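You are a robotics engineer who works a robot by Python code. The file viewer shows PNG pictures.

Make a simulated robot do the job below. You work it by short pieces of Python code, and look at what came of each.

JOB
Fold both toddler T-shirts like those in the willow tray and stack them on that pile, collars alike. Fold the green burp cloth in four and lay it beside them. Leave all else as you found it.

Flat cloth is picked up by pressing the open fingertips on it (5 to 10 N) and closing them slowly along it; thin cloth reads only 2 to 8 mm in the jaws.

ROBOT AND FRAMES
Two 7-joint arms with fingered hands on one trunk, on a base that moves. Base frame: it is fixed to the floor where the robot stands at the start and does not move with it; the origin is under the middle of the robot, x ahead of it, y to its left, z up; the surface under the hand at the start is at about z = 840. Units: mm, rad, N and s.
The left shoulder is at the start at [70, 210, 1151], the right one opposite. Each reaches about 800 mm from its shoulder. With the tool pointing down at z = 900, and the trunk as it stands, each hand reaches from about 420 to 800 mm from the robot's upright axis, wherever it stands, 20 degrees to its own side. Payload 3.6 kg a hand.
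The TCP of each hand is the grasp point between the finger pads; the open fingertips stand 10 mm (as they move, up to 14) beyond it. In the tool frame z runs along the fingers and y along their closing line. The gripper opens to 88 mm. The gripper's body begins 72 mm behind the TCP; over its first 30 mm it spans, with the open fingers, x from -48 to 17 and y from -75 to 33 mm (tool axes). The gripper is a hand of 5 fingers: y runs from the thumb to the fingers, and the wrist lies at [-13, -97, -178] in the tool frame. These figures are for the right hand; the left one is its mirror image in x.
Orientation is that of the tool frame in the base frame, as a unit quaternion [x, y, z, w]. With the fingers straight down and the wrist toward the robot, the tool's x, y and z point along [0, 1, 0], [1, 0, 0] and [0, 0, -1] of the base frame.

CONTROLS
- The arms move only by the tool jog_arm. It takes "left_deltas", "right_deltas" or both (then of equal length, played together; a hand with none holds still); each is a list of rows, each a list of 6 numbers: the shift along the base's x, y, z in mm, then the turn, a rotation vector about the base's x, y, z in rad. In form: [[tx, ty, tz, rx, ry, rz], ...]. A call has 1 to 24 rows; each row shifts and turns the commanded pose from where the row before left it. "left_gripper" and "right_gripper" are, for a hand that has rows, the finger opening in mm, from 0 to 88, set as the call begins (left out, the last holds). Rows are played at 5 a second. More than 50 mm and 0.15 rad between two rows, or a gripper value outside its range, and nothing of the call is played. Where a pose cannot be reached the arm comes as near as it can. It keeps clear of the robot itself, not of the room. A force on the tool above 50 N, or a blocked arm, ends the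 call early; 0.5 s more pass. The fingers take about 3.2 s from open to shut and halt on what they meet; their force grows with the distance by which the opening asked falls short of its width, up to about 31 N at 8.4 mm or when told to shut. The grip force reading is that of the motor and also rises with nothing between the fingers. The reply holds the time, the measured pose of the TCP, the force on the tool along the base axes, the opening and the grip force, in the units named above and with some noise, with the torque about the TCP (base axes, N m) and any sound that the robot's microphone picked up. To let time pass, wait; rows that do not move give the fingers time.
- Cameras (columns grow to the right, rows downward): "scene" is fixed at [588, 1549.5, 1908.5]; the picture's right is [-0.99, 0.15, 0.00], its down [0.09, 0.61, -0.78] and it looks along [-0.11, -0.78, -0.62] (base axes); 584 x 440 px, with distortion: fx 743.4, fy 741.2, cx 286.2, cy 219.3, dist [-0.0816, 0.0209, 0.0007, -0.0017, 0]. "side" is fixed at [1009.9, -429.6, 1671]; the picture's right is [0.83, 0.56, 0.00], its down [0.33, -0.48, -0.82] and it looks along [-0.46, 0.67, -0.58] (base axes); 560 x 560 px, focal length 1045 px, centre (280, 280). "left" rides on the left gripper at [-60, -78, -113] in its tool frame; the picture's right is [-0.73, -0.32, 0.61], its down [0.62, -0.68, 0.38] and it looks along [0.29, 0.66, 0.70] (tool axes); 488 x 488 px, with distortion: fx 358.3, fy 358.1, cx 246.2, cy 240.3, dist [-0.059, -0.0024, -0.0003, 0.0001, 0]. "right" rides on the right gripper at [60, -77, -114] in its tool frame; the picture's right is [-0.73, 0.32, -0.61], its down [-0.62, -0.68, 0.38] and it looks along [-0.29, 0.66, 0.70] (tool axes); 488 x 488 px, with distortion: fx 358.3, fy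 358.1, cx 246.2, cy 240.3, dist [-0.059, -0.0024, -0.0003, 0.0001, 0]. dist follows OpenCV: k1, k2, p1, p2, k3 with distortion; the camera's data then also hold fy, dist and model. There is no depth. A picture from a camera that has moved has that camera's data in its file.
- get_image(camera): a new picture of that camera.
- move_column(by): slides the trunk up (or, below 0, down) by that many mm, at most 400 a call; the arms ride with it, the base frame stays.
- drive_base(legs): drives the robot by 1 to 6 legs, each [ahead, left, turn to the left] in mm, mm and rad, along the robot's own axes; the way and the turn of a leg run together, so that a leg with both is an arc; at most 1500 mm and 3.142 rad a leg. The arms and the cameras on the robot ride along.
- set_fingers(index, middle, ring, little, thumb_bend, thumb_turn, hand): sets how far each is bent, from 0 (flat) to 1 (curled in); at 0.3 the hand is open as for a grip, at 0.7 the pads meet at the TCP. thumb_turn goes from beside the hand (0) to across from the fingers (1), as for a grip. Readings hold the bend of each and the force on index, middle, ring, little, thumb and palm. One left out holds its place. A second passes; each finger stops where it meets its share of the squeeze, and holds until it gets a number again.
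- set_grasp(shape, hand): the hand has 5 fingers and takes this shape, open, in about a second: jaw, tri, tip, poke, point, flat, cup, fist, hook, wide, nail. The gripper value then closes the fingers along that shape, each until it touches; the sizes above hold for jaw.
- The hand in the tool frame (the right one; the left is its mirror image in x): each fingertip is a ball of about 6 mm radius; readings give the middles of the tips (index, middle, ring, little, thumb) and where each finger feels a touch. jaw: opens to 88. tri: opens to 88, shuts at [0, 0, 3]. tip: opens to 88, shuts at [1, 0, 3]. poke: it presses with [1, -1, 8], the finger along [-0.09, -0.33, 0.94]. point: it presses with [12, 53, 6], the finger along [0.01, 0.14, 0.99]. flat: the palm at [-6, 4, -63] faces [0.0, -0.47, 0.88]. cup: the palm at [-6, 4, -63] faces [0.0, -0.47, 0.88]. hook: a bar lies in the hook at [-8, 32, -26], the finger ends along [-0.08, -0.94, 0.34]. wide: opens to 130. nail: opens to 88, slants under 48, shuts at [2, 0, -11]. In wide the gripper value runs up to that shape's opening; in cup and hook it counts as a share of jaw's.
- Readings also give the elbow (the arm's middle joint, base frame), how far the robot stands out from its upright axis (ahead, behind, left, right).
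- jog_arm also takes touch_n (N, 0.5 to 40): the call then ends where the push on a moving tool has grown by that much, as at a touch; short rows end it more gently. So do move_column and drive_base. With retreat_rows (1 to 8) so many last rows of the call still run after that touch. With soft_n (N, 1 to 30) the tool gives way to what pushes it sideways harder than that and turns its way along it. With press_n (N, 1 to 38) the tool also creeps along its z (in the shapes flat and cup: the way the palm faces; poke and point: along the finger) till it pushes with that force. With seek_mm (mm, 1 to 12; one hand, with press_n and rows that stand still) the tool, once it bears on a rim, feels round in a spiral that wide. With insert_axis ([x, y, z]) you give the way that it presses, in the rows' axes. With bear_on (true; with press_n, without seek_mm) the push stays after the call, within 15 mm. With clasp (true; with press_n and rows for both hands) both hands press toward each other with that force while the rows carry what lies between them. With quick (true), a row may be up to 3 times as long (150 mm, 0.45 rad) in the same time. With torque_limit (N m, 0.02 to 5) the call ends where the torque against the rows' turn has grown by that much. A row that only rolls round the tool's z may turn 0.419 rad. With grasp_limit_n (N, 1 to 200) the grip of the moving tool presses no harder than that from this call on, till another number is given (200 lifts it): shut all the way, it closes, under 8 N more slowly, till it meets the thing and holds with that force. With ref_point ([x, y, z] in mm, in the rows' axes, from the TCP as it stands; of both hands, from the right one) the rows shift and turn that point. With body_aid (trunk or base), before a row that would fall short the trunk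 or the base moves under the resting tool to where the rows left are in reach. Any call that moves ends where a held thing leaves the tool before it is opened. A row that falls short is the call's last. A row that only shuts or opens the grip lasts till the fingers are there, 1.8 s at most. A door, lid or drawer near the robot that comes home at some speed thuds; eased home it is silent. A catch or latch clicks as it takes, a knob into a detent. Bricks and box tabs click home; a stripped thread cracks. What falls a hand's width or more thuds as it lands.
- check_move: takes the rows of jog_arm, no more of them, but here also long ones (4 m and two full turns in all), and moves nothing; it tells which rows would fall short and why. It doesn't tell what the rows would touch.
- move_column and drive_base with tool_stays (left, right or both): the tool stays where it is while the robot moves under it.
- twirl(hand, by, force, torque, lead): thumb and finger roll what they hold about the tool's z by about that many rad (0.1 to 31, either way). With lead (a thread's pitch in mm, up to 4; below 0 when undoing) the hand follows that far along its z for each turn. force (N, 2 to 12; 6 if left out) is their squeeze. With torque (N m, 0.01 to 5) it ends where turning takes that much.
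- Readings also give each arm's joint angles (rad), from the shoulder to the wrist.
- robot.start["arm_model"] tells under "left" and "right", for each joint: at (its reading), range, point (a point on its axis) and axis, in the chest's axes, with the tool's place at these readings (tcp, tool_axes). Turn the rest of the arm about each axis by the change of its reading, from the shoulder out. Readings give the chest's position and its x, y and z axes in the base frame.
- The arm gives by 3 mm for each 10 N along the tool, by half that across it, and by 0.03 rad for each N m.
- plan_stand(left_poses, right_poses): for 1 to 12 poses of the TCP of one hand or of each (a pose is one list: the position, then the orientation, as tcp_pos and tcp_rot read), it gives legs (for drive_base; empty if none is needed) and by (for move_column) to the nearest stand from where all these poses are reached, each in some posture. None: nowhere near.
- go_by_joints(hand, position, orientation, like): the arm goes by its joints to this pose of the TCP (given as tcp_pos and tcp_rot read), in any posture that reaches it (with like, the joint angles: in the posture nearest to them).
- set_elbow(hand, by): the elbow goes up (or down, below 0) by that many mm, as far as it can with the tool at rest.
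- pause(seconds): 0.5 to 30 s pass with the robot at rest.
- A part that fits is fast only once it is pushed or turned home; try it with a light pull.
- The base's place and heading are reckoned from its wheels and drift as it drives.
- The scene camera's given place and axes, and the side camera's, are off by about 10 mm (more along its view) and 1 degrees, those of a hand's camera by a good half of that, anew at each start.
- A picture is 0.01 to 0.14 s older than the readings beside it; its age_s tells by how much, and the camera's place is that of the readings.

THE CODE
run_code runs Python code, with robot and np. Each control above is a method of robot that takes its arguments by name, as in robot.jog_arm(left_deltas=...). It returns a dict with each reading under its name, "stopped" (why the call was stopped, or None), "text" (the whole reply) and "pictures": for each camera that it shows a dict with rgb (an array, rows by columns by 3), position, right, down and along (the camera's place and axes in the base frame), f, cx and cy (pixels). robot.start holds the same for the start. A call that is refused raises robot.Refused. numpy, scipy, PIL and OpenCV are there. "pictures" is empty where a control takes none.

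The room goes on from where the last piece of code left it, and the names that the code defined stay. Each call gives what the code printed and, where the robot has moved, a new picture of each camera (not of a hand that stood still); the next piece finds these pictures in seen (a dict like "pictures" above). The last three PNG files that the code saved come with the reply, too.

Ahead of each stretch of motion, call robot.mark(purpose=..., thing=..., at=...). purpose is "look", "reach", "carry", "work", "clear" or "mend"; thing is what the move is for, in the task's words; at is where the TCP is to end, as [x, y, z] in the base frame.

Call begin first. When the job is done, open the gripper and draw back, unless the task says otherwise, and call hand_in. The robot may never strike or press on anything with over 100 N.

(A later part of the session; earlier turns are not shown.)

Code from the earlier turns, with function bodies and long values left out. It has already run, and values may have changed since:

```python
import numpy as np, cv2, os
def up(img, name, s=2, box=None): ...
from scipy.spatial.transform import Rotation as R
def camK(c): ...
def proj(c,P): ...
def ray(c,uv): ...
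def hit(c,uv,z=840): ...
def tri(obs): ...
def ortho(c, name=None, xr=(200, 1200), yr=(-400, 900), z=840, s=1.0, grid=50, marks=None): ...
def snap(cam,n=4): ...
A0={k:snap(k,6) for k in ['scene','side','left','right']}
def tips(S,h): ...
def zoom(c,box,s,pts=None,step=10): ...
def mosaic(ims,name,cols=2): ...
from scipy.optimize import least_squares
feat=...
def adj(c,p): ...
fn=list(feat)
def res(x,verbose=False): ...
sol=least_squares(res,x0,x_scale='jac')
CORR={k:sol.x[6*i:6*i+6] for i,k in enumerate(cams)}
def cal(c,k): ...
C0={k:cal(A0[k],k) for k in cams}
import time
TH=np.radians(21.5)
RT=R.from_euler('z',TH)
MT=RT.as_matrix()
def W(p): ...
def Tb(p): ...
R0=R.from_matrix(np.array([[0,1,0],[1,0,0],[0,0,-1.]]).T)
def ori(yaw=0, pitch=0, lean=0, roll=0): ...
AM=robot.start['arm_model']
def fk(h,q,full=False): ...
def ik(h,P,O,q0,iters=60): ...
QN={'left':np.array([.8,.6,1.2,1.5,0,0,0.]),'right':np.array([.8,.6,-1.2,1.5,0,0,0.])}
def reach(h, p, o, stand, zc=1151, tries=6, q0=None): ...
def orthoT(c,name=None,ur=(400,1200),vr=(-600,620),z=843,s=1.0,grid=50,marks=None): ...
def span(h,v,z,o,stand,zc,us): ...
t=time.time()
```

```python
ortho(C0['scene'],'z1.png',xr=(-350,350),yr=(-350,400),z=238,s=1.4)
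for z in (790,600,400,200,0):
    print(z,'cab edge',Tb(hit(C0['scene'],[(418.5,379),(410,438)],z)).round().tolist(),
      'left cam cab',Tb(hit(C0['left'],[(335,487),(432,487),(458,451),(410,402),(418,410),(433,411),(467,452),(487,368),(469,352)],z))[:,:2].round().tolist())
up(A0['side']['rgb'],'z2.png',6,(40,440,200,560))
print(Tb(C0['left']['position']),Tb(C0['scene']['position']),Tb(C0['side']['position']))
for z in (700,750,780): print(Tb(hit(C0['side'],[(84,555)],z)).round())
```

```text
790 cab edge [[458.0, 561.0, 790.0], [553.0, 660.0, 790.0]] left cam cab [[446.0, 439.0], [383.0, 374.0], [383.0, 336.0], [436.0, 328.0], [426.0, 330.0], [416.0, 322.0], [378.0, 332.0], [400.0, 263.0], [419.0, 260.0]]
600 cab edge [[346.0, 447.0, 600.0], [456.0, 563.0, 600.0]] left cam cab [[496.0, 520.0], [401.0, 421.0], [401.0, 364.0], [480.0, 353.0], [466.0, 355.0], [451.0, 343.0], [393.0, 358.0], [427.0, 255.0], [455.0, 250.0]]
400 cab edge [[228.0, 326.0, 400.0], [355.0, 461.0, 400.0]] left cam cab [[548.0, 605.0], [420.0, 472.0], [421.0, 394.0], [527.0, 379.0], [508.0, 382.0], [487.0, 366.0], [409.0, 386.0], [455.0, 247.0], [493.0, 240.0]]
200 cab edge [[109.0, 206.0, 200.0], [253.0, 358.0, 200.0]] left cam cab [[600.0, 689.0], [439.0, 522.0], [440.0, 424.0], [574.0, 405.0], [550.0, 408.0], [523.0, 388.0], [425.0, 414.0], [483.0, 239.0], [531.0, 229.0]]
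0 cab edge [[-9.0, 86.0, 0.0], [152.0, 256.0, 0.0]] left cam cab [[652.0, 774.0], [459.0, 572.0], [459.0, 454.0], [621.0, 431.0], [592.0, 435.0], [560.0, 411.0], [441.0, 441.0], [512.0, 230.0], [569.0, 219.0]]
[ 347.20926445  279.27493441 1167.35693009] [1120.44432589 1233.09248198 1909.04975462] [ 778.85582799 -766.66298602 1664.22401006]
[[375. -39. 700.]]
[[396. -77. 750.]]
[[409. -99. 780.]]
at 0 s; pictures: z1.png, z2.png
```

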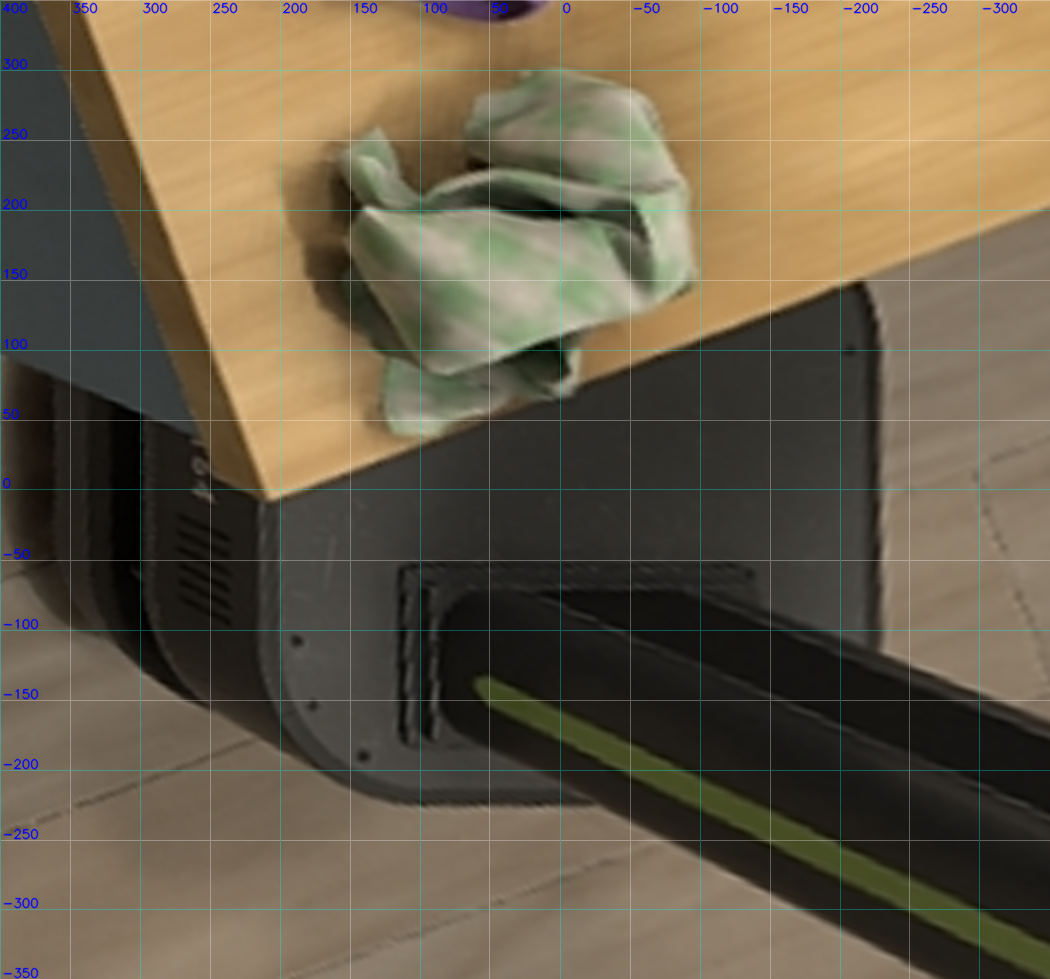

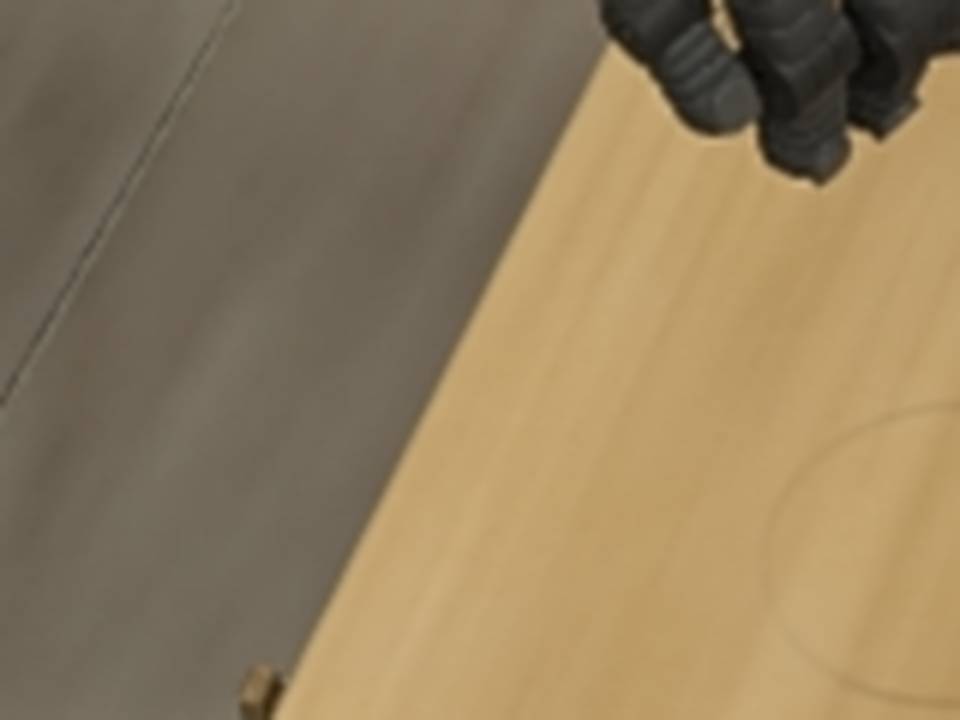

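```python
def seq(h,poses,stand,zc=1151,q0=None):
    q=q0
    for p,o in poses:
        c,q,pts=reach(h,p,o,stand,zc,tries=2,q0=q)
        print('  ',h,p,'err',round(c,1),'q',q.round(2),'elbow',(pts[3]+[0,0,zc]).round())
for st in [(200,50,0)]:
  for oL in (ori(-75,0,10),ori(-70,0,8)):
    print(st)
    seq('left',[([897,116,850],oL),([870,200,1050],oL),([850,260,1190],oL),([850,80,1030],oL),([850,-100,860],ori(-75,-15,10))],st,q0=AM['left']['at'])
  oR=ori(90)
  seq('right',[([570,105,850],oR),([543,190,1050],oR),([523,250,1190],oR),([523,80,1030],oR),([523,-100,860],ori(90,25))],st,q0=AM['right']['at'])
```

```text
(200, 50, 0)
   left [897, 116, 850] err 0.5 q [ 1.5  -0.21  2.45  0.38  1.45  1.02  1.41] elbow [ 369.  161. 1109.]
   left [870, 200, 1050] err 0.3 q [ 2.04 -0.25  2.45  0.92  1.42  1.32  1.24] elbow [ 347.  151. 1270.]
   left [850, 260, 1190] err 0.6 q [ 2.09  0.45 -2.    0.67  2.52 -1.39 -1.17] elbow [ 324.  318. 1284.]
   left [850, 80, 1030] err 0.1 q [ 1.92  0.28 -2.08  1.05  2.43 -0.82 -0.9 ] elbow [ 357.  269. 1241.]
   left [850, -100, 860] err 49.3 q [ 1.39 -0.38 -1.57  0.28  1.59 -0.97 -0.76] elbow [ 337.   67. 1102.]
(200, 50, 0)
   left [897, 116, 850] err 0.6 q [ 1.52 -0.23  2.46  0.43  1.45  0.98  1.48] elbow [ 369.  155. 1115.]
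   left [870, 200, 1050] err 0.2 q [ 2.05 -0.26  2.45  0.94  1.42  1.29  1.33] elbow [ 345.  149. 1272.]
   left [850, 260, 1190] err 0.6 q [ 2.06  0.47 -1.88  0.69  2.39 -1.39 -1.04] elbow [ 325.  323. 1278.]
   left [850, 80, 1030] err 0.1 q [ 1.87  0.3  -1.98  1.06  2.27 -0.85 -0.72] elbow [ 358.  274. 1231.]
   left [850, -100, 860] err 80.5 q [ 1.47 -0.26 -1.99  0.44  2.03 -0.91 -0.69] elbow [ 355.  103. 1112.]
   right [570, 105, 850] err 0.3 q [ 1.86  0.24 -2.32  1.99  1.4  -0.21  0.23] elbow [ 364. -266. 1219.]
   right [543, 190, 1050] err 0.0 q [ 2.17  0.17 -1.89  1.93  2.09 -0.56 -0.01] elbow [ 326. -237. 1317.]
   right [523, 250, 1190] err 0.0 q [ 2.3   0.02 -1.62  1.58  2.33 -0.91 -0.05] elbow [ 298. -190. 1354.]
   right [523, 80, 1030] err 0.0 q [ 2.2   0.53 -1.99  2.27  1.98 -0.55 -0.04] elbow [ 300. -344. 1305.]
   right [523, -100, 860] err 0.0 q [ 1.39  1.34 -2.01  2.17  2.55 -0.56 -1.68] elbow [ 160. -505. 1122.]
at 0 s; pictures: none, as the robot has not moved
```

```python
from scipy.interpolate import PchipInterpolator, CubicSpline
from scipy.spatial.transform import RotationSpline, Slerp
ST={'r':robot.start}
def upd(r,show=True):
    if 'left_tcp_pos' in r or 'right_tcp_pos' in r:
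        d=dict(ST['r']); d.update({k:v for k,v in r.items() if k!='pictures'}); ST['r']=d
    if show: rep(r)
    return r
def pose(h):
    r=ST['r']; return Tb(r[h+'_tcp_pos']), RT.inv()*R.from_quat(r[h+'_tcp_rot'])
def stand():
    x,y,a=ST['r']['robot x, y, heading']; p=Tb([x,y,0]); return (p[0],p[1],np.degrees(a-TH))
def rep(r):
    s=ST['r']
    print('t',s['time_s'],'stopped:',r.get('stopped'),'stand',np.round(stand(),1),'chest z',s['chest position'][2])
    for h in ('left','right'):
        p,o=pose(h); m=o.as_matrix()
        print(' ',h,p.round(1),'y',m[:,1].round(2),'z',m[:,2].round(2),'open',s[h+'_opening'],'grip',s[h+'_grasp_force'],'F',Tb(s[h+'_ft_force']).round(1),'ff',s[h+'_finger forces'],'q',np.round(s[h+'_joint angles'],2))
def drive_to(u,v,hd=0,**kw):
    su,sv,sh=stand(); th=np.radians(hd-sh)
    d=R.from_euler('z',-sh,degrees=True).apply([u-su,v-sv,0])[:2]
    if abs(th)>1e-3:
        A=np.array([[np.sin(th),-(1-np.cos(th))],[1-np.cos(th),np.sin(th)]])/th; d=np.linalg.solve(A,d)
    return upd(robot.drive_base(legs=[[float(d[0]),float(d[1]),float(th)]],**kw))
def mark(purpose,thing,p): robot.mark(purpose=purpose,thing=thing,at=[round(float(x),1) for x in W(p)])
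mark('reach','red T-shirt',[570,105,850])
r=drive_to(198,0,0); print(r['text'])
```

```text
t 6.0 stopped: stopped in leg 1: the robot was blocked (the scanner: something stands in the base's way); the commanded pose is now the measured one stand [187.   -2.2  -1.8] chest z 1150.7
  left [ 500.3  433.2 1057.8] y [ 1.   -0.04  0.  ] z [ 0.   -0.01 -1.  ] open 87.8 grip 0.0 F [-0.5 -0.   0. ] ff [0.0, 0.1, 0.1, 0.1, 0.0, 0.0] q [-1.16  1.    1.68  2.33  1.6  -1.41  0.19]
  right [ 755.8   -9.5 1090.7] y [ 1.   -0.04 -0.  ] z [-0. -0. -1.] open 87.8 grip 0.0 F [-0.2 -0.6  0.2] ff [0.0, 0.0, 0.1, 0.0, 0.0, 0.0] q [ 2.12  0.24 -1.92  1.56  1.48 -1.2   1.35]
time_s: 6.0
left_tcp_pos: [306.7, 586.4, 1057.8]
left_tcp_rot: [0.579, 0.816, 0.0, 0.003]
left_ft_force: [-0.5, -0.2, 0.0]
left_ft_torque: [0.04, -0.05, 0.0]
left_opening: 87.8
left_grasp_force: 0.0
left_shape: jaw
left_bend: [0.3, 0.3, 0.3, 0.3, 0.3, 0.97]
left_finger forces: [0.0, 0.1, 0.1, 0.1, 0.0, 0.0]
left_fingertips: [[-5.3, 48.9, 1.7], [9.7, 50.0, 2.7], [23.6, 50.0, -0.2], [35.8, 47.6, -16.3], [-0.6, -49.8, 0.9]]
left_joint angles: [-1.161, 1.005, 1.677, 2.325, 1.6, -1.412, 0.194]
left_elbow: [-42.0, 505.0, 1098.0]
right_tcp_pos: [706.7, 268.2, 1090.7]
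right_tcp_rot: [0.578, 0.816, -0.001, 0.0]
right_ft_force: [0.0, -0.6, 0.2]
right_ft_torque: [0.06, 0.02, 0.04]
right_opening: 87.8
right_grasp_force: 0.0
right_shape: jaw
right_bend: [0.3, 0.3, 0.3, 0.3, 0.3, 0.97]
right_finger forces: [0.0, 0.0, 0.1, 0.0, 0.0, 0.0]
right_fingertips: [[4.5, 48.7, 1.3], [-9.3, 51.0, 3.0], [-23.1, 49.9, 0.4], [-36.7, 47.9, -16.2], [0.2, -50.8, 0.7]]
right_joint angles: [2.124, 0.244, -1.918, 1.557, 1.48, -1.203, 1.346]
right_elbow: [576.0, -66.0, 1302.0]
trunk travel left (down, up): [-687.0, 253.0]
robot x, y, heading: [174.8, 66.5, 0.343]
stands out: [630.0, 270.0, 550.0, 320.0]
chest position: [176.2, 69.3, 1150.7]
chest axes: [[0.9435, 0.3314, -0.0017], [-0.3314, 0.9435, -0.0015], [0.0011, 0.002, 1.0]]
stops so far: 1
stopped in leg 1: the robot was blocked (the scanner: something stands in the base's way); the commanded pose is now the measured one
at 6 s; pictures: scene, right, left, side
```

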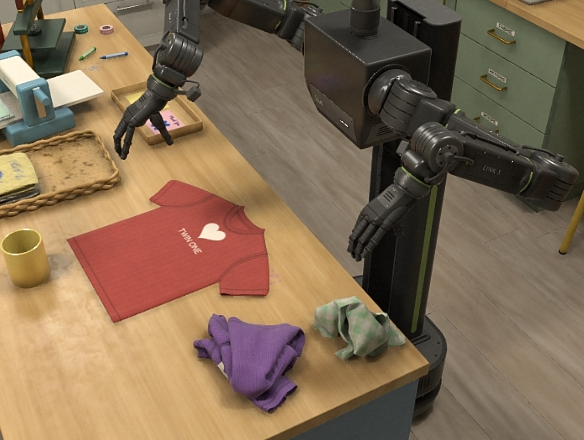

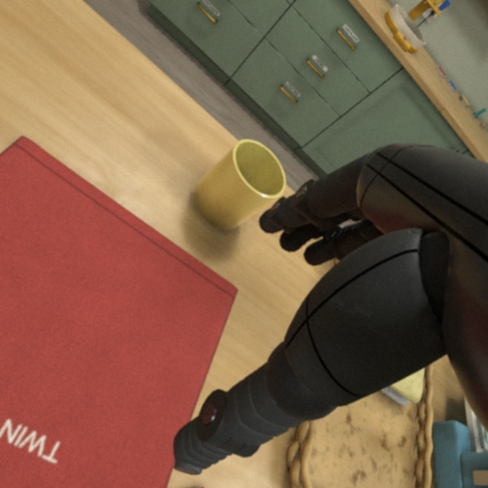

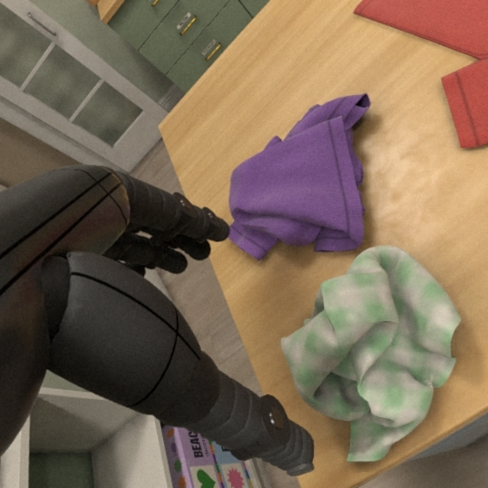

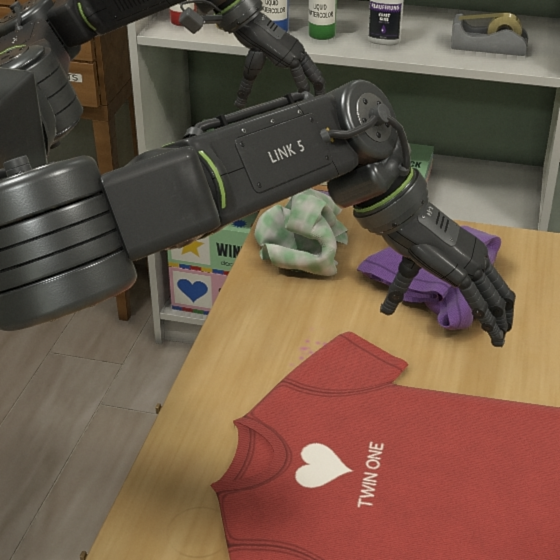

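```python
def look(cs=('scene','side'),n=3):
    return {k:cal(snap(k,n),k) for k in cs}
L=look(('scene','side','left','right')); L1=L
FP={n:np.r_[sol.x[25+2*j:27+2*j],840.4+feat[n][0]] for j,n in enumerate(fn)}
allP=np.array(list(FP.values()))
T=np.vstack([tips(ST['r'],'left'),tips(ST['r'],'right')])
mosaic([zoom(L['right'],(0,120,260,330),3,proj(L['right'],allP),20),zoom(L['left'],(330,0,488,160),4,proj(L['left'],allP),20),
 zoom(L['scene'],(100,100,200,180),7,proj(L['scene'],T)),zoom(L['side'],(370,260,530,360),4.8,proj(L['side'],T))],'z1.png')
up(L['left']['rgb'],'z2.png',5,(215,80,385,275))
```

```text
at 6 s; pictures: z1.png, z2.png
```

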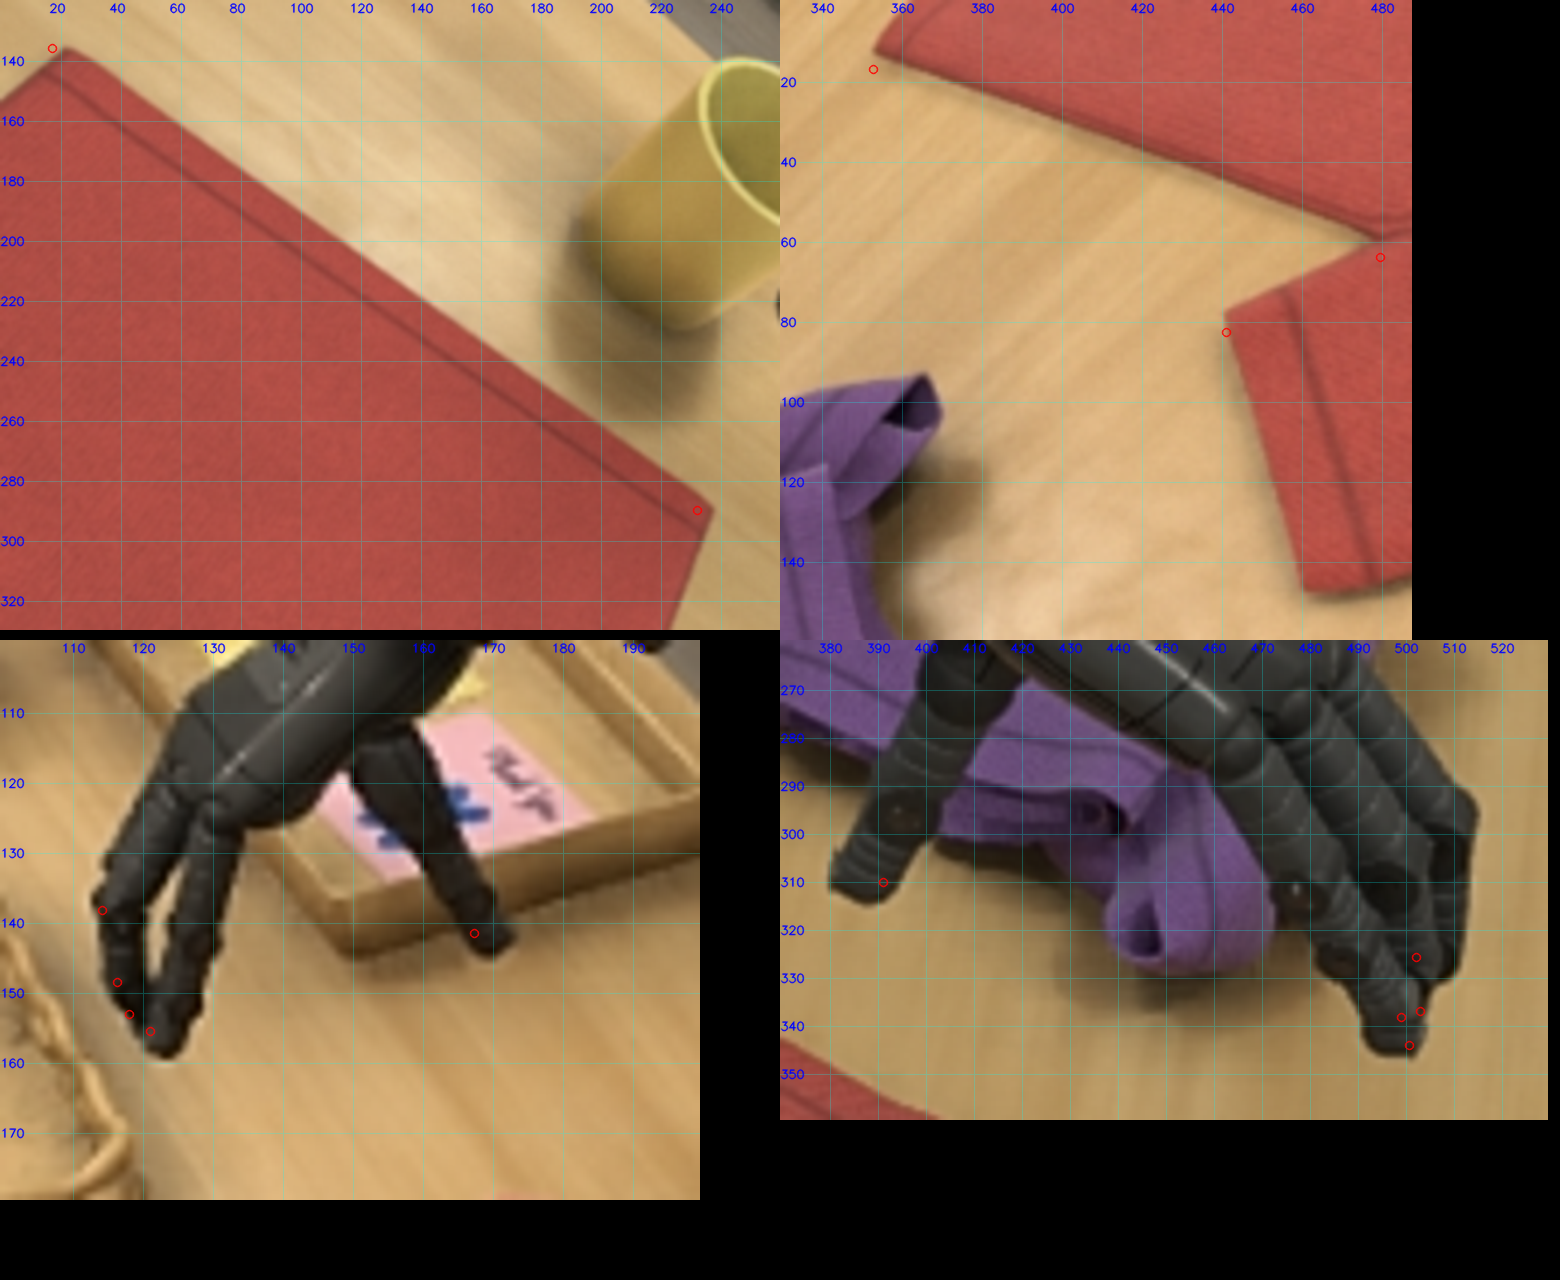

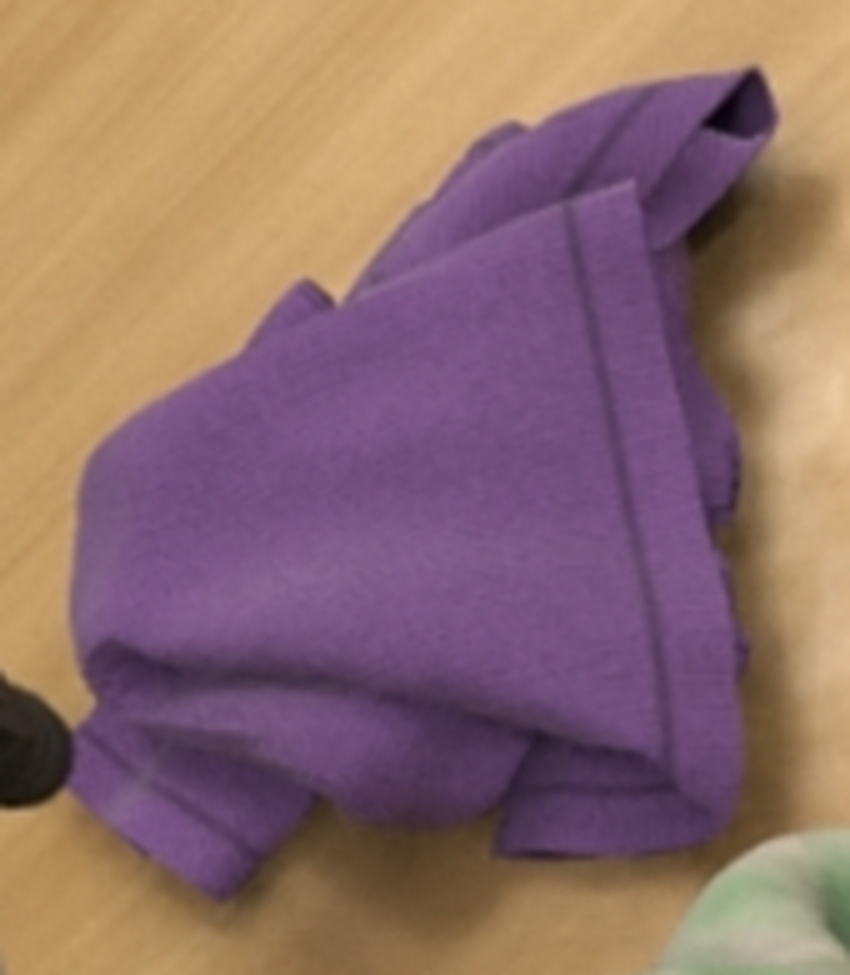

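```python
ODO=np.zeros(3)
def Rodo(o=None): 
    o=ODO if o is None else o
    return R.from_euler('z',o[2])
def o2w(p,o=None):
    o=ODO if o is None else o
    return Rodo(o).apply(p)+[o[0],o[1],0]
def w2o(p): return Rodo().inv().apply(np.asarray(p,float)-[ODO[0],ODO[1],0])
def odocam(c,o=None):
    c=dict(c); c['position']=o2w(c['position'],o)
    for k in ('right','down','along'): c[k]=Rodo(o).apply(c[k])
    return c
def cal(c,k):
    c=adj(c,CORR[k])
    return odocam(c) if k in ('left','right') else c
obs=[('right',FP['hemL'],(21.5,135.3)),('right',FP['hemR'],(237.8,289.5)),('left',FP['hemL'],(352.5,12.3)),('left',FP['slL'],(440.3,77.5)),('left',FP['pitL'],(479.5,59.5))]
TR=tips(ST['r'],'right')
def f(o):
    e=[proj(odocam(L1[k],o),P)[0]-uv for k,P,uv in obs]
    e+=[proj(L1['scene'],o2w(TR[4],o))[0]-(169.3,141.8),proj(L1['side'],o2w(TR[4],o))[0]-(387,309)]
    return np.concatenate(e)
s_=least_squares(f,np.zeros(3),x_scale=[1,1,.002]); ODO=s_.x; print(ODO,s_.fun.round(1))
def pose(h):
    r=ST['r']; return Tb(o2w(r[h+'_tcp_pos'])), RT.inv()*Rodo()*R.from_quat(r[h+'_tcp_rot'])
def stand():
    x,y,a=ST['r']['robot x, y, heading']; p=Tb(o2w([x,y,0])); return (p[0],p[1],np.degrees(a+ODO[2]-TH))
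def mark(purpose,thing,p): robot.mark(purpose=purpose,thing=thing,at=[round(float(x),1) for x in w2o(W(p))])
def T2B(): return Rodo().inv()*RT
def curve(start,wps,M=200):
    ps=np.array([start[0]]+[np.array(w[0],float) for w in wps]); os_=[start[1]]
    for w in wps: os_.append(os_[-1] if w[1] is None else w[1])
    return ps,os_
def plan(left=None,right=None,step=35,astep=0.11,n=None,ease=True,starts=None):
    # waypoints (pos,ori) in the table frame; both hands pass their k-th waypoint together
    H={h:w for h,w in (('left',left),('right',right)) if w is not None}
    D={h:curve(starts[h] if starts and h in starts else pose(h),w) for h,w in H.items()}
    K=len(next(iter(H.values())))
    seg=np.zeros(K)
    for h,(ps,os_) in D.items():
        for k in range(K):
            seg[k]=max(seg[k],np.linalg.norm(ps[k+1]-ps[k])/step,(os_[k+1]*os_[k].inv()).magnitude()/astep,1e-2)
    tk=np.r_[0,np.cumsum(seg)]
    N=n or max(2,int(np.ceil(tk[-1]*1.05))+(2 if ease else 0))
    while True:
        w=np.ones(N)
        if ease and N>=5: w[0]=w[-1]=.4; w[1]=w[-2]=.8
        t=np.r_[0,np.cumsum(w)]/w.sum()*tk[-1]; t[-1]=tk[-1]
        out={};ok=True
        for h,(ps,os_) in D.items():
            P=PchipInterpolator(tk,ps)(t) if K>1 else ps[0]+np.outer(t/tk[-1],ps[1]-ps[0])
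            O=Slerp(tk,R.concatenate(os_))(np.clip(t,0,tk[-1]))
            dp=T2B().apply(np.diff(P,axis=0)); dr=T2B().apply((O[1:]*O[:-1].inv()).as_rotvec())
            if np.linalg.norm(dp,axis=1).max()>49 or np.linalg.norm(dr,axis=1).max()>.147: ok=False
            out[h+'_deltas']=np.c_[dp,dr].round(4).tolist()
        if ok: return out
        N+=1
def check(rows):
    N=len(next(iter(rows.values())))
    if N>24:  # merge pairs for the check
        k=int(np.ceil(N/24)); r2={}
        for key,v in rows.items():
            v=np.array(v);o=[]
            for i in range(0,N,k):
                rr=R.identity()
                for x in v[i:i+k]: rr=R.from_rotvec(x[3:])*rr
                o.append(np.r_[v[i:i+k,:3].sum(0),rr.as_rotvec()].tolist())
            r2[key]=o
        rows=r2
    r=robot.check_move(**rows); print('rows',N,r['text']); return r
def run(rows,lg=None,rg=None,show=True,**kw):
    N=len(next(iter(rows.values()))); k=int(np.ceil(N/24)); sz=int(np.ceil(N/k))
    for i in range(0,N,sz):
        a={key:v[i:i+sz] for key,v in rows.items()}
        if i==0:
            if lg is not None: a['left_gripper']=lg
            if rg is not None: a['right_gripper']=rg
        r=upd(robot.jog_arm(**a,**kw),False)
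        if r.get('stopped'): break
    if show: rep(r)
    return r
def go(left=None,right=None,lg=None,rg=None,step=35,astep=.11,n=None,ease=True,show=True,**kw):
    return run(plan(left,right,step,astep,n,ease),lg,rg,show,**kw)
print(stand())
oL=ori(-70,0,12); oR=ori(90)
rows=plan(left=[([720,290,1000],ori(-35,0,6)),([890,116,875],oL)],right=[([660,20,1010],ori(45)),([570,105,875],oR)])
check(rows)
```

```text
[-4.62881585e+00  3.89874452e-01  2.21714783e-03] [ 2.   0.7 -2.5 -0.3  0.7  1.8  0.3  1.1 -0.4  0.6  0.5 -0.2  0.1 -1.9]
(np.float64(182.84987989356435), np.float64(0.28219892809614877), np.float64(-1.720514413535883))
rows 19 left hand would fall short: row 16, 17, 18, 19 (row 16: joint 1, 2 at its end (1 is at the shoulder); short by 33.0 mm and 0.07 rad; another posture of the arm reaches the last pose; with body_aid the robot looks for a place from which the rows are in reach)
left fingertips at the last pose, as now bent (base frame): [[819.0, 391.0, 873.0], [830.0, 399.0, 875.0], [840.0, 408.0, 881.0], [846.0, 416.0, 899.0], [757.0, 468.0, 875.0]]
right fingertips at the last pose, as now bent (base frame): [[474.0, 348.0, 874.0], [486.0, 354.0, 873.0], [499.0, 359.0, 876.0], [512.0, 362.0, 892.0], [514.0, 257.0, 875.0]]
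at 6 s; pictures: scene, side
```

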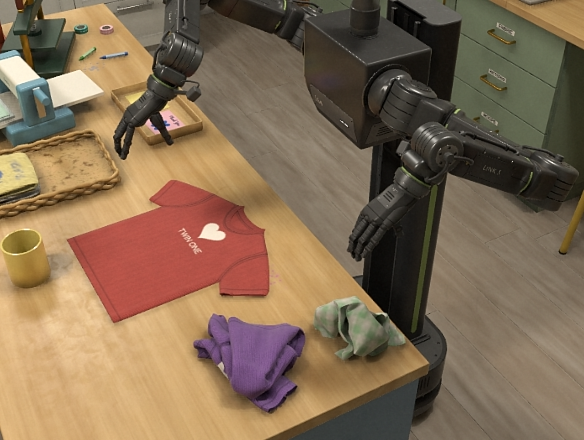

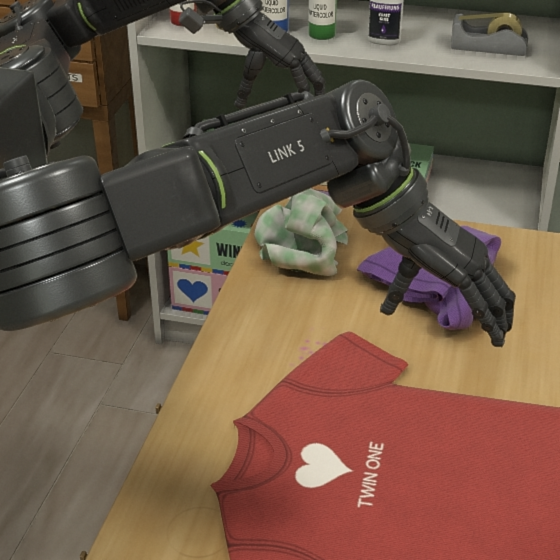

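```python
st=stand()
qL=np.array([1.8,0.4,-1.8,1.0,1.8,-0.9,-0.6])
for oL in (ori(-70,0,12),ori(-65,0,10),ori(-60,0,8)):
    seq('left',[([800,230,1000],ori(-50,0,8)),([895,116,850],oL),([865,200,1050],oL),([835,255,1185],oL),([835,80,1030],oL),([835,-75,860],oL)],st,q0=qL)
    print()
c,qt,pts=reach('left',[800,230,1000],ori(-50,0,8),st,q0=qL)
q0=np.array(ST['r']['left_joint angles'])
for s in np.linspace(0,1,11):
    p,o,pts,_=fk('left',q0+(qt-q0)*s,True); print(round(s,1),(p+[183,0,1151]).round(),(pts[3]+[183,0,1151]).round(),(pts[5]+[183,0,1151]).round(),o[:,2].round(2))
```

```text
left [800, 230, 1000] err 0.4 q [ 1.82  0.93 -1.86  1.51  1.82 -0.84 -0.38] elbow [ 270.  437. 1195.]
   left [895, 116, 850] err 0.1 q [ 1.37  0.27 -1.64  0.54  2.11 -0.85 -1.24] elbow [ 365.  264. 1091.]
   left [865, 200, 1050] err 0.2 q [ 1.75  0.62 -1.68  0.95  2.09 -1.11 -1.01] elbow [ 330.  364. 1197.]
   left [835, 255, 1185] err 0.2 q [ 2.02  0.64 -1.73  0.8   2.21 -1.39 -1.06] elbow [ 307.  368. 1262.]
   left [835, 80, 1030] err 0.1 q [ 1.83  0.51 -1.86  1.22  2.05 -0.86 -0.68] elbow [ 341.  335. 1217.]
   left [835, -75, 860] err 0.1 q [ 1.51  0.05 -1.94  0.86  1.94 -0.59 -0.58] elbow [ 375.  198. 1123.]

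   left [800, 230, 1000] err 0.4 q [ 1.82  0.93 -1.86  1.51  1.82 -0.84 -0.38] elbow [ 270.  437. 1195.]
   left [895, 116, 850] err 0.6 q [ 1.38  0.29 -1.67  0.58  2.08 -0.82 -1.11] elbow [ 365.  267. 1093.]
   left [865, 200, 1050] err 0.1 q [ 1.76  0.62 -1.7   0.97  2.08 -1.09 -0.9 ] elbow [ 329.  364. 1200.]
   left [835, 255, 1185] err 0.4 q [ 2.    0.65 -1.68  0.82  2.14 -1.39 -0.95] elbow [ 308.  370. 1259.]
   left [835, 80, 1030] err 0.1 q [ 1.81  0.52 -1.81  1.23  1.97 -0.88 -0.54] elbow [ 342.  336. 1212.]
   left [835, -75, 860] err 0.1 q [ 1.5   0.06 -1.91  0.86  1.84 -0.6  -0.43] elbow [ 374.  198. 1120.]

   left [800, 230, 1000] err 0.4 q [ 1.82  0.93 -1.86  1.51  1.82 -0.84 -0.38] elbow [ 270.  437. 1195.]
   left [895, 116, 850] err 0.5 q [ 1.39  0.29 -1.69  0.6   2.06 -0.79 -0.98] elbow [ 365.  269. 1095.]
   left [865, 200, 1050] err 0.1 q [ 1.78  0.63 -1.72  0.98  2.06 -1.07 -0.79] elbow [ 329.  365. 1202.]
   left [835, 255, 1185] err 0.2 q [ 2.    0.65 -1.67  0.83  2.11 -1.38 -0.84] elbow [ 307.  371. 1259.]
   left [835, 80, 1030] err 0.1 q [ 1.81  0.52 -1.81  1.24  1.92 -0.88 -0.42] elbow [ 342.  336. 1213.]
   left [835, -75, 860] err 0.1 q [ 1.5   0.05 -1.92  0.87  1.79 -0.6  -0.29] elbow [ 375.  197. 1122.]

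0.0 [ 476.  443. 1060.] [ 121.  483. 1099.] [ 378.  456. 1238.] [ 0.01 -0.   -1.  ]
0.1 [ 509.  423. 1030.] [ 147.  482. 1054.] [ 404.  478. 1195.] [ 0.05 -0.2  -0.98]
0.2 [ 549.  388. 1007.] [ 186.  478. 1018.] [ 445.  480. 1154.] [ 0.07 -0.36 -0.93]
0.3 [592. 341. 994.] [233. 473. 995.] [ 495.  463. 1124.] [ 0.06 -0.48 -0.88]
0.4 [631. 287. 990.] [284. 467. 987.] [ 548.  430. 1108.] [ 0.02 -0.54 -0.84]
0.5 [663. 232. 990.] [336. 460. 994.] [ 597.  387. 1104.] [-0.03 -0.55 -0.84]
0.6 [688. 187. 990.] [ 382.  453. 1016.] [ 637.  343. 1110.] [-0.07 -0.5  -0.86]
0.7 [709. 159. 987.] [ 419.  446. 1051.] [ 667.  306. 1120.] [-0.07 -0.4  -0.91]
0.8 [733. 156. 982.] [ 445.  441. 1095.] [ 689.  285. 1133.] [-0.04 -0.26 -0.96]
0.9 [761. 185. 984.] [ 456.  438. 1144.] [ 706.  285. 1151.] [ 0.03 -0.1  -1.  ]
1.0 [ 790.  245. 1000.] [ 453.  437. 1195.] [ 716.  309. 1178.] [ 0.1   0.09 -0.99]
at 6 s; pictures: none, as the robot has not moved
```

```python
def gbj(h,p,o,like=None):
    P=w2o(W(p)); Q=(T2B()*o).as_quat()
    kw={} if like is None else {'like':[float(x) for x in like]}
    return upd(robot.go_by_joints(hand=h,position=[float(x) for x in P],orientation=[float(x) for x in Q],**kw))
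c,qt,pts=reach('left',[780,290,1000],ori(-40,0,6),st,q0=np.array([1.6,0.8,-1.6,1.5,1.6,-0.9,-0.2])); print(c,qt.round(2))
mark('reach','red T-shirt',[896,116,852])
r=gbj('left',[780,290,1000],ori(-40,0,6),qt)
oL=ori(-72,0,10); oR=ori(90)
rows=plan(left=[([860,170,940],ori(-62,0,9)),([896,116,868],oL)],right=[([620,60,950],ori(65)),([572,105,868],oR)])
r=check(rows)
```

```text
0.01180909371061745 [ 1.64  1.1  -1.59  1.57  1.64 -0.96 -0.24]
t 11.0 stopped: None stand [182.8   0.3  -1.7] chest z 1150.8
  left [779.9 290.  999.5] y [ 0.77 -0.64  0.  ] z [ 0.07  0.08 -0.99] open 87.8 grip 0.0 F [ 0.7  0.2 -1. ] ff [0.0, 0.0, 0.0, 0.0, 0.2, 0.0] q [ 1.59  1.11 -1.5   1.59  1.61 -1.   -0.22]
  right [ 751.7   -5.6 1090.7] y [ 1.   -0.03 -0.  ] z [-0. -0. -1.] open 87.8 grip 0.1 F [ 0.1 -0.   0.8] ff [0.1, 0.1, 0.1, 0.1, 0.0, 0.1] q [ 2.13  0.24 -1.92  1.56  1.48 -1.2   1.35]
rows 18 every row is in reach
left fingertips at the last pose, as now bent (base frame): [[824.0, 393.0, 866.0], [836.0, 402.0, 867.0], [846.0, 410.0, 872.0], [852.0, 418.0, 890.0], [765.0, 473.0, 867.0]]
right fingertips at the last pose, as now bent (base frame): [[476.0, 348.0, 867.0], [488.0, 354.0, 866.0], [501.0, 359.0, 869.0], [514.0, 362.0, 885.0], [516.0, 258.0, 868.0]]
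at 11 s; pictures: scene, left, side
```

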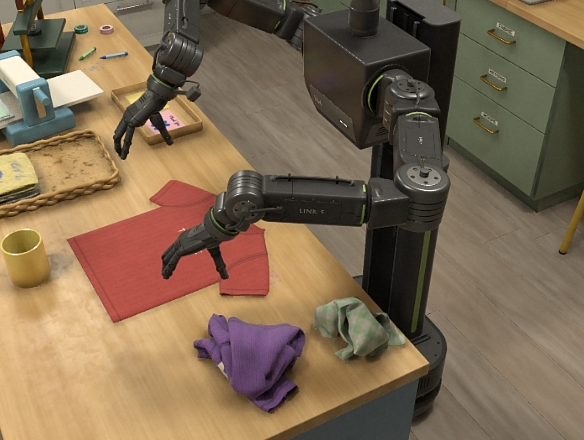

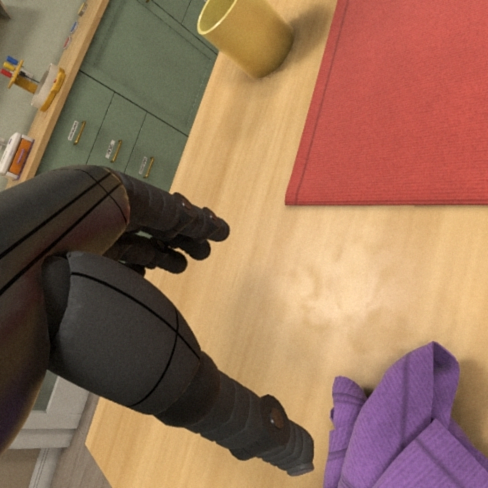

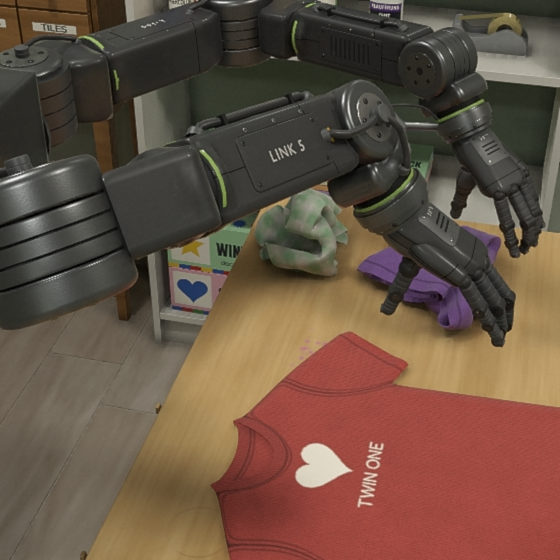

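```python
r=go(left=[([860,170,940],ori(-62,0,9)),([898,116,866],oL)],right=[([620,60,950],ori(65)),([576,105,866],oR)],lg=50,rg=50)
def tipsT(h): return Tb(o2w(tips(ST['r'],h)))
print(tipsT('left').round(1),tipsT('right').round(1)); print(ST['r']['left_fingertips'])
```

```text
t 15.6 stopped: None stand [182.8   0.3  -1.7] chest z 1150.8
  left [899.9 114.8 866. ] y [ 0.31 -0.95 -0.  ] z [ 0.16  0.05 -0.99] open 49.9 grip 0.1 F [-0.3 -0.4  0. ] ff [0.1, 0.1, 0.0, 0.0, 0.0, 0.0] q [ 1.35  0.2  -1.36  0.38  1.9  -1.02 -1.31]
  right [575.3 104.  866.7] y [-0.  1. -0.] z [-0. -0. -1.] open 50.3 grip 0.1 F [ 0.5 -0.2  0.4] ff [0.0, 0.0, 0.0, 0.0, 0.1, 0.0] q [ 1.63  0.22 -1.96  1.8   1.56 -0.54 -0.04]
[[905.   84.1 862.6]
 [918.7  88.7 864. ]
 [930.4  91.7 870. ]
 [943.   94.3 881.8]
 [890.9 145.3 863.4]] [[570.3 134.6 863.2]
 [584.4 135.3 862.8]
 [598.2 135.5 866.2]
 [610.8 137.7 876.7]
 [576.2  71.3 864.4]]
[[-5.1, 30.8, 2.6], [9.4, 30.6, 3.7], [22.3, 31.3, -0.2], [36.9, 32.7, -9.6], [0.3, -31.7, 2.7]]
at 16 s; pictures: scene, right, left, side
```

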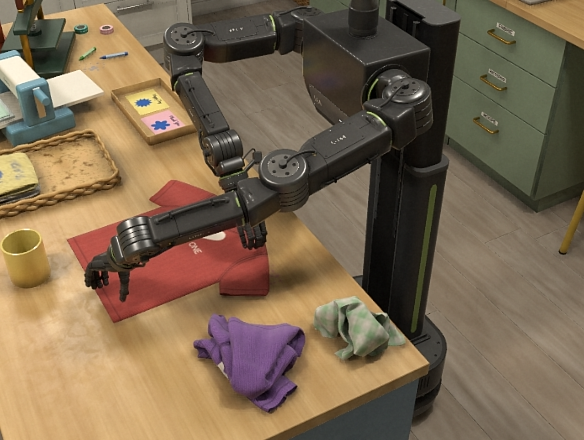

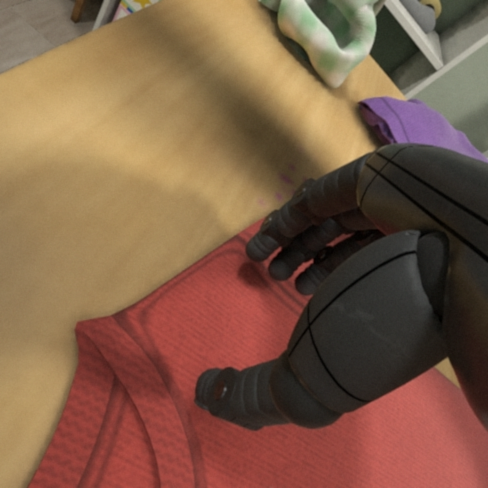

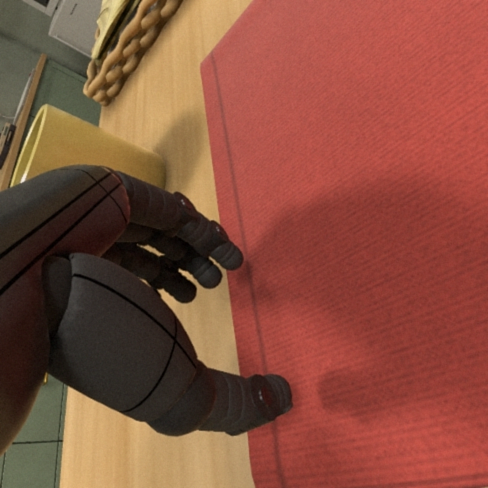

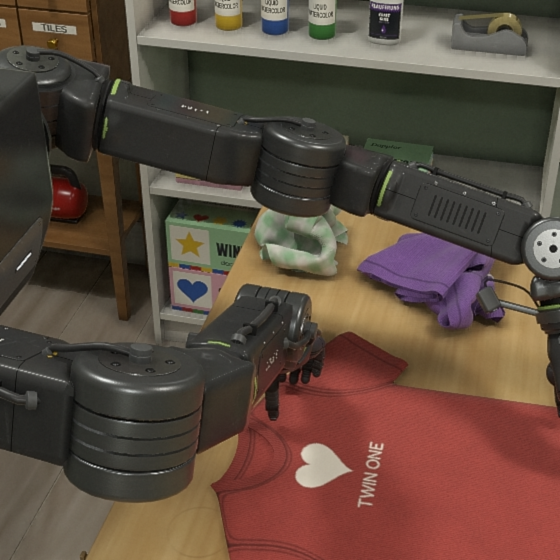

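```python
def still(hs,n): return {h+'_deltas':[[0]*6 for _ in range(n)] for h in hs}
def press(hs,f=8,dz=0,n=5,**kw):
    rows=still(hs,n)
    for k in rows:
        rows[k][0][2]=-dz/2; rows[k][1][2]=-dz/2
    return upd(robot.jog_arm(**rows,press_n=f,**kw))
def shut(hs,f=8,n=11,g=0,**kw):
    a=still(hs,n)
    for h in hs: a[h+'_gripper']=g
    if f: a['press_n']=f
    return upd(robot.jog_arm(**a,**kw))
B=('left','right')
r=press(B,8,8,6)
r=shut(B,8,11)
print(tipsT('left').round(1),tipsT('right').round(1))
```

```text
t 16.7 stopped: None stand [182.8   0.3  -1.7] chest z 1150.9
  left [900.  115.3 851.7] y [ 0.31 -0.95  0.  ] z [ 0.17  0.05 -0.98] open 49.9 grip 0.0 F [0.1 0.1 1.8] ff [0.0, 0.0, 0.1, 0.1, 0.1, 0.0] q [ 1.35  0.12 -1.32  0.2   1.92 -1.04 -1.42]
  right [574.9 103.8 851.7] y [-0.  1.  0.] z [-0.  0. -1.] open 50.3 grip 0.0 F [1.  0.1 2.1] ff [0.0, 0.0, 0.0, 0.1, 0.1, 0.1] q [ 1.6   0.21 -1.98  1.78  1.53 -0.52 -0.04]
t 21.9 stopped: None stand [182.8   0.3  -1.7] chest z 1150.9
  left [898.5 115.2 852.3] y [ 0.31 -0.95  0.  ] z [ 0.16  0.05 -0.99] open 0.0 grip 30.8 F [-1.4 -0.4  7.6] ff [0.0, 0.0, 0.1, 0.0, 0.0, 0.1] q [ 1.35  0.12 -1.31  0.19  1.91 -1.04 -1.43]
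  right [574.7 103.5 851.5] y [-0.  1.  0.] z [ 0.  0. -1.] open 0.0 grip 31.0 F [1.6 0.2 7.7] ff [0.1, 0.1, 0.0, 0.0, 0.0, 0.1] q [ 1.59  0.21 -1.98  1.78  1.53 -0.52 -0.04]
[[895.7 107.5 847.5]
 [909.3 117.  850.2]
 [919.8 123.5 855. ]
 [930.5 125.3 868.8]
 [896.7 119.7 849. ]] [[569.5 104.9 848.6]
 [583.1 105.8 847.4]
 [597.5 102.  851.3]
 [610.  103.  862.6]
 [575.3  94.8 849.3]]
at 22 s; pictures: scene, right, left, side
```

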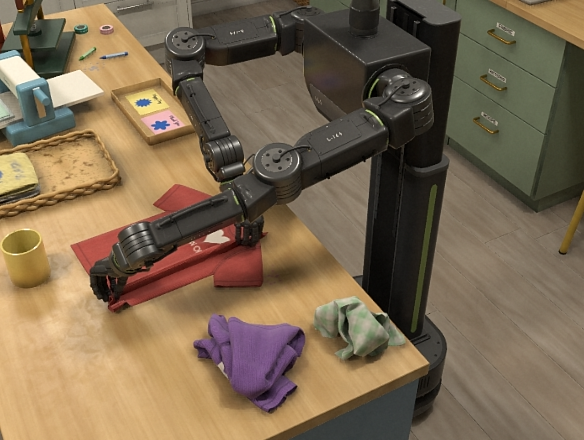

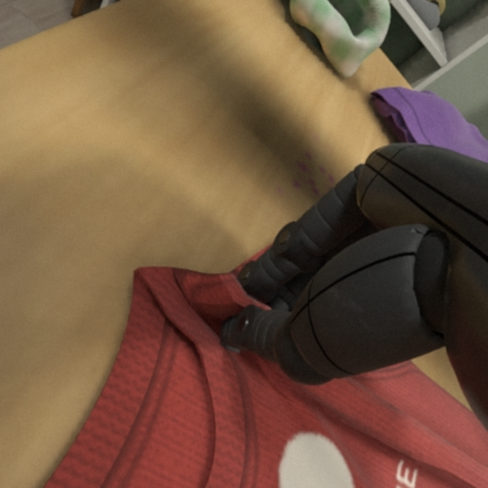

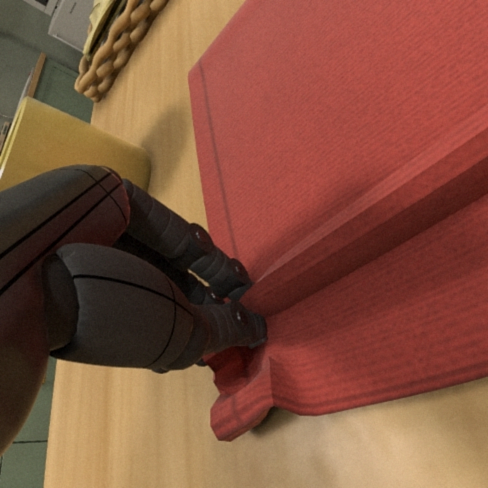

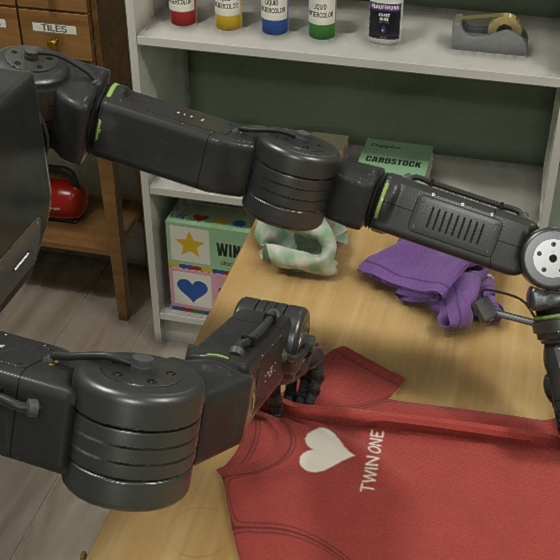

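```python
mark('work','red T-shirt',[515,240,1185])
pL,_=pose('left');pR,_=pose('right')
def pair(dl): return dict(left=[(pL+np.array(d),oL) for d in dl],right=[(pR+np.array(d),oR) for d in dl])
rows=plan(**pair([(-8,0,40),(-35,25,170)]),step=25)
r=run(rows)
```

```text
t 24.7 stopped: None stand [182.8   0.3  -1.7] chest z 1150.3
  left [ 862.9  141.1 1019.6] y [ 0.31 -0.95 -0.01] z [ 0.17  0.06 -0.98] open 0.0 grip 31.8 F [-0.2 -0.1 -0.6] ff [0.1, 0.0, 0.0, 0.0, 0.0, 0.1] q [ 1.59  0.55 -1.42  1.    1.85 -1.15 -0.89]
  right [ 539.9  129.  1018.2] y [-0.  1. -0.] z [-0. -0. -1.] open 0.0 grip 31.2 F [ 0.7  0.2 -0.2] ff [0.0, 0.1, 0.0, 0.0, 0.1, 0.0] q [ 1.89  0.21 -1.72  1.92  1.79 -0.75  0.08]
at 25 s; pictures: scene, right, left, side
```

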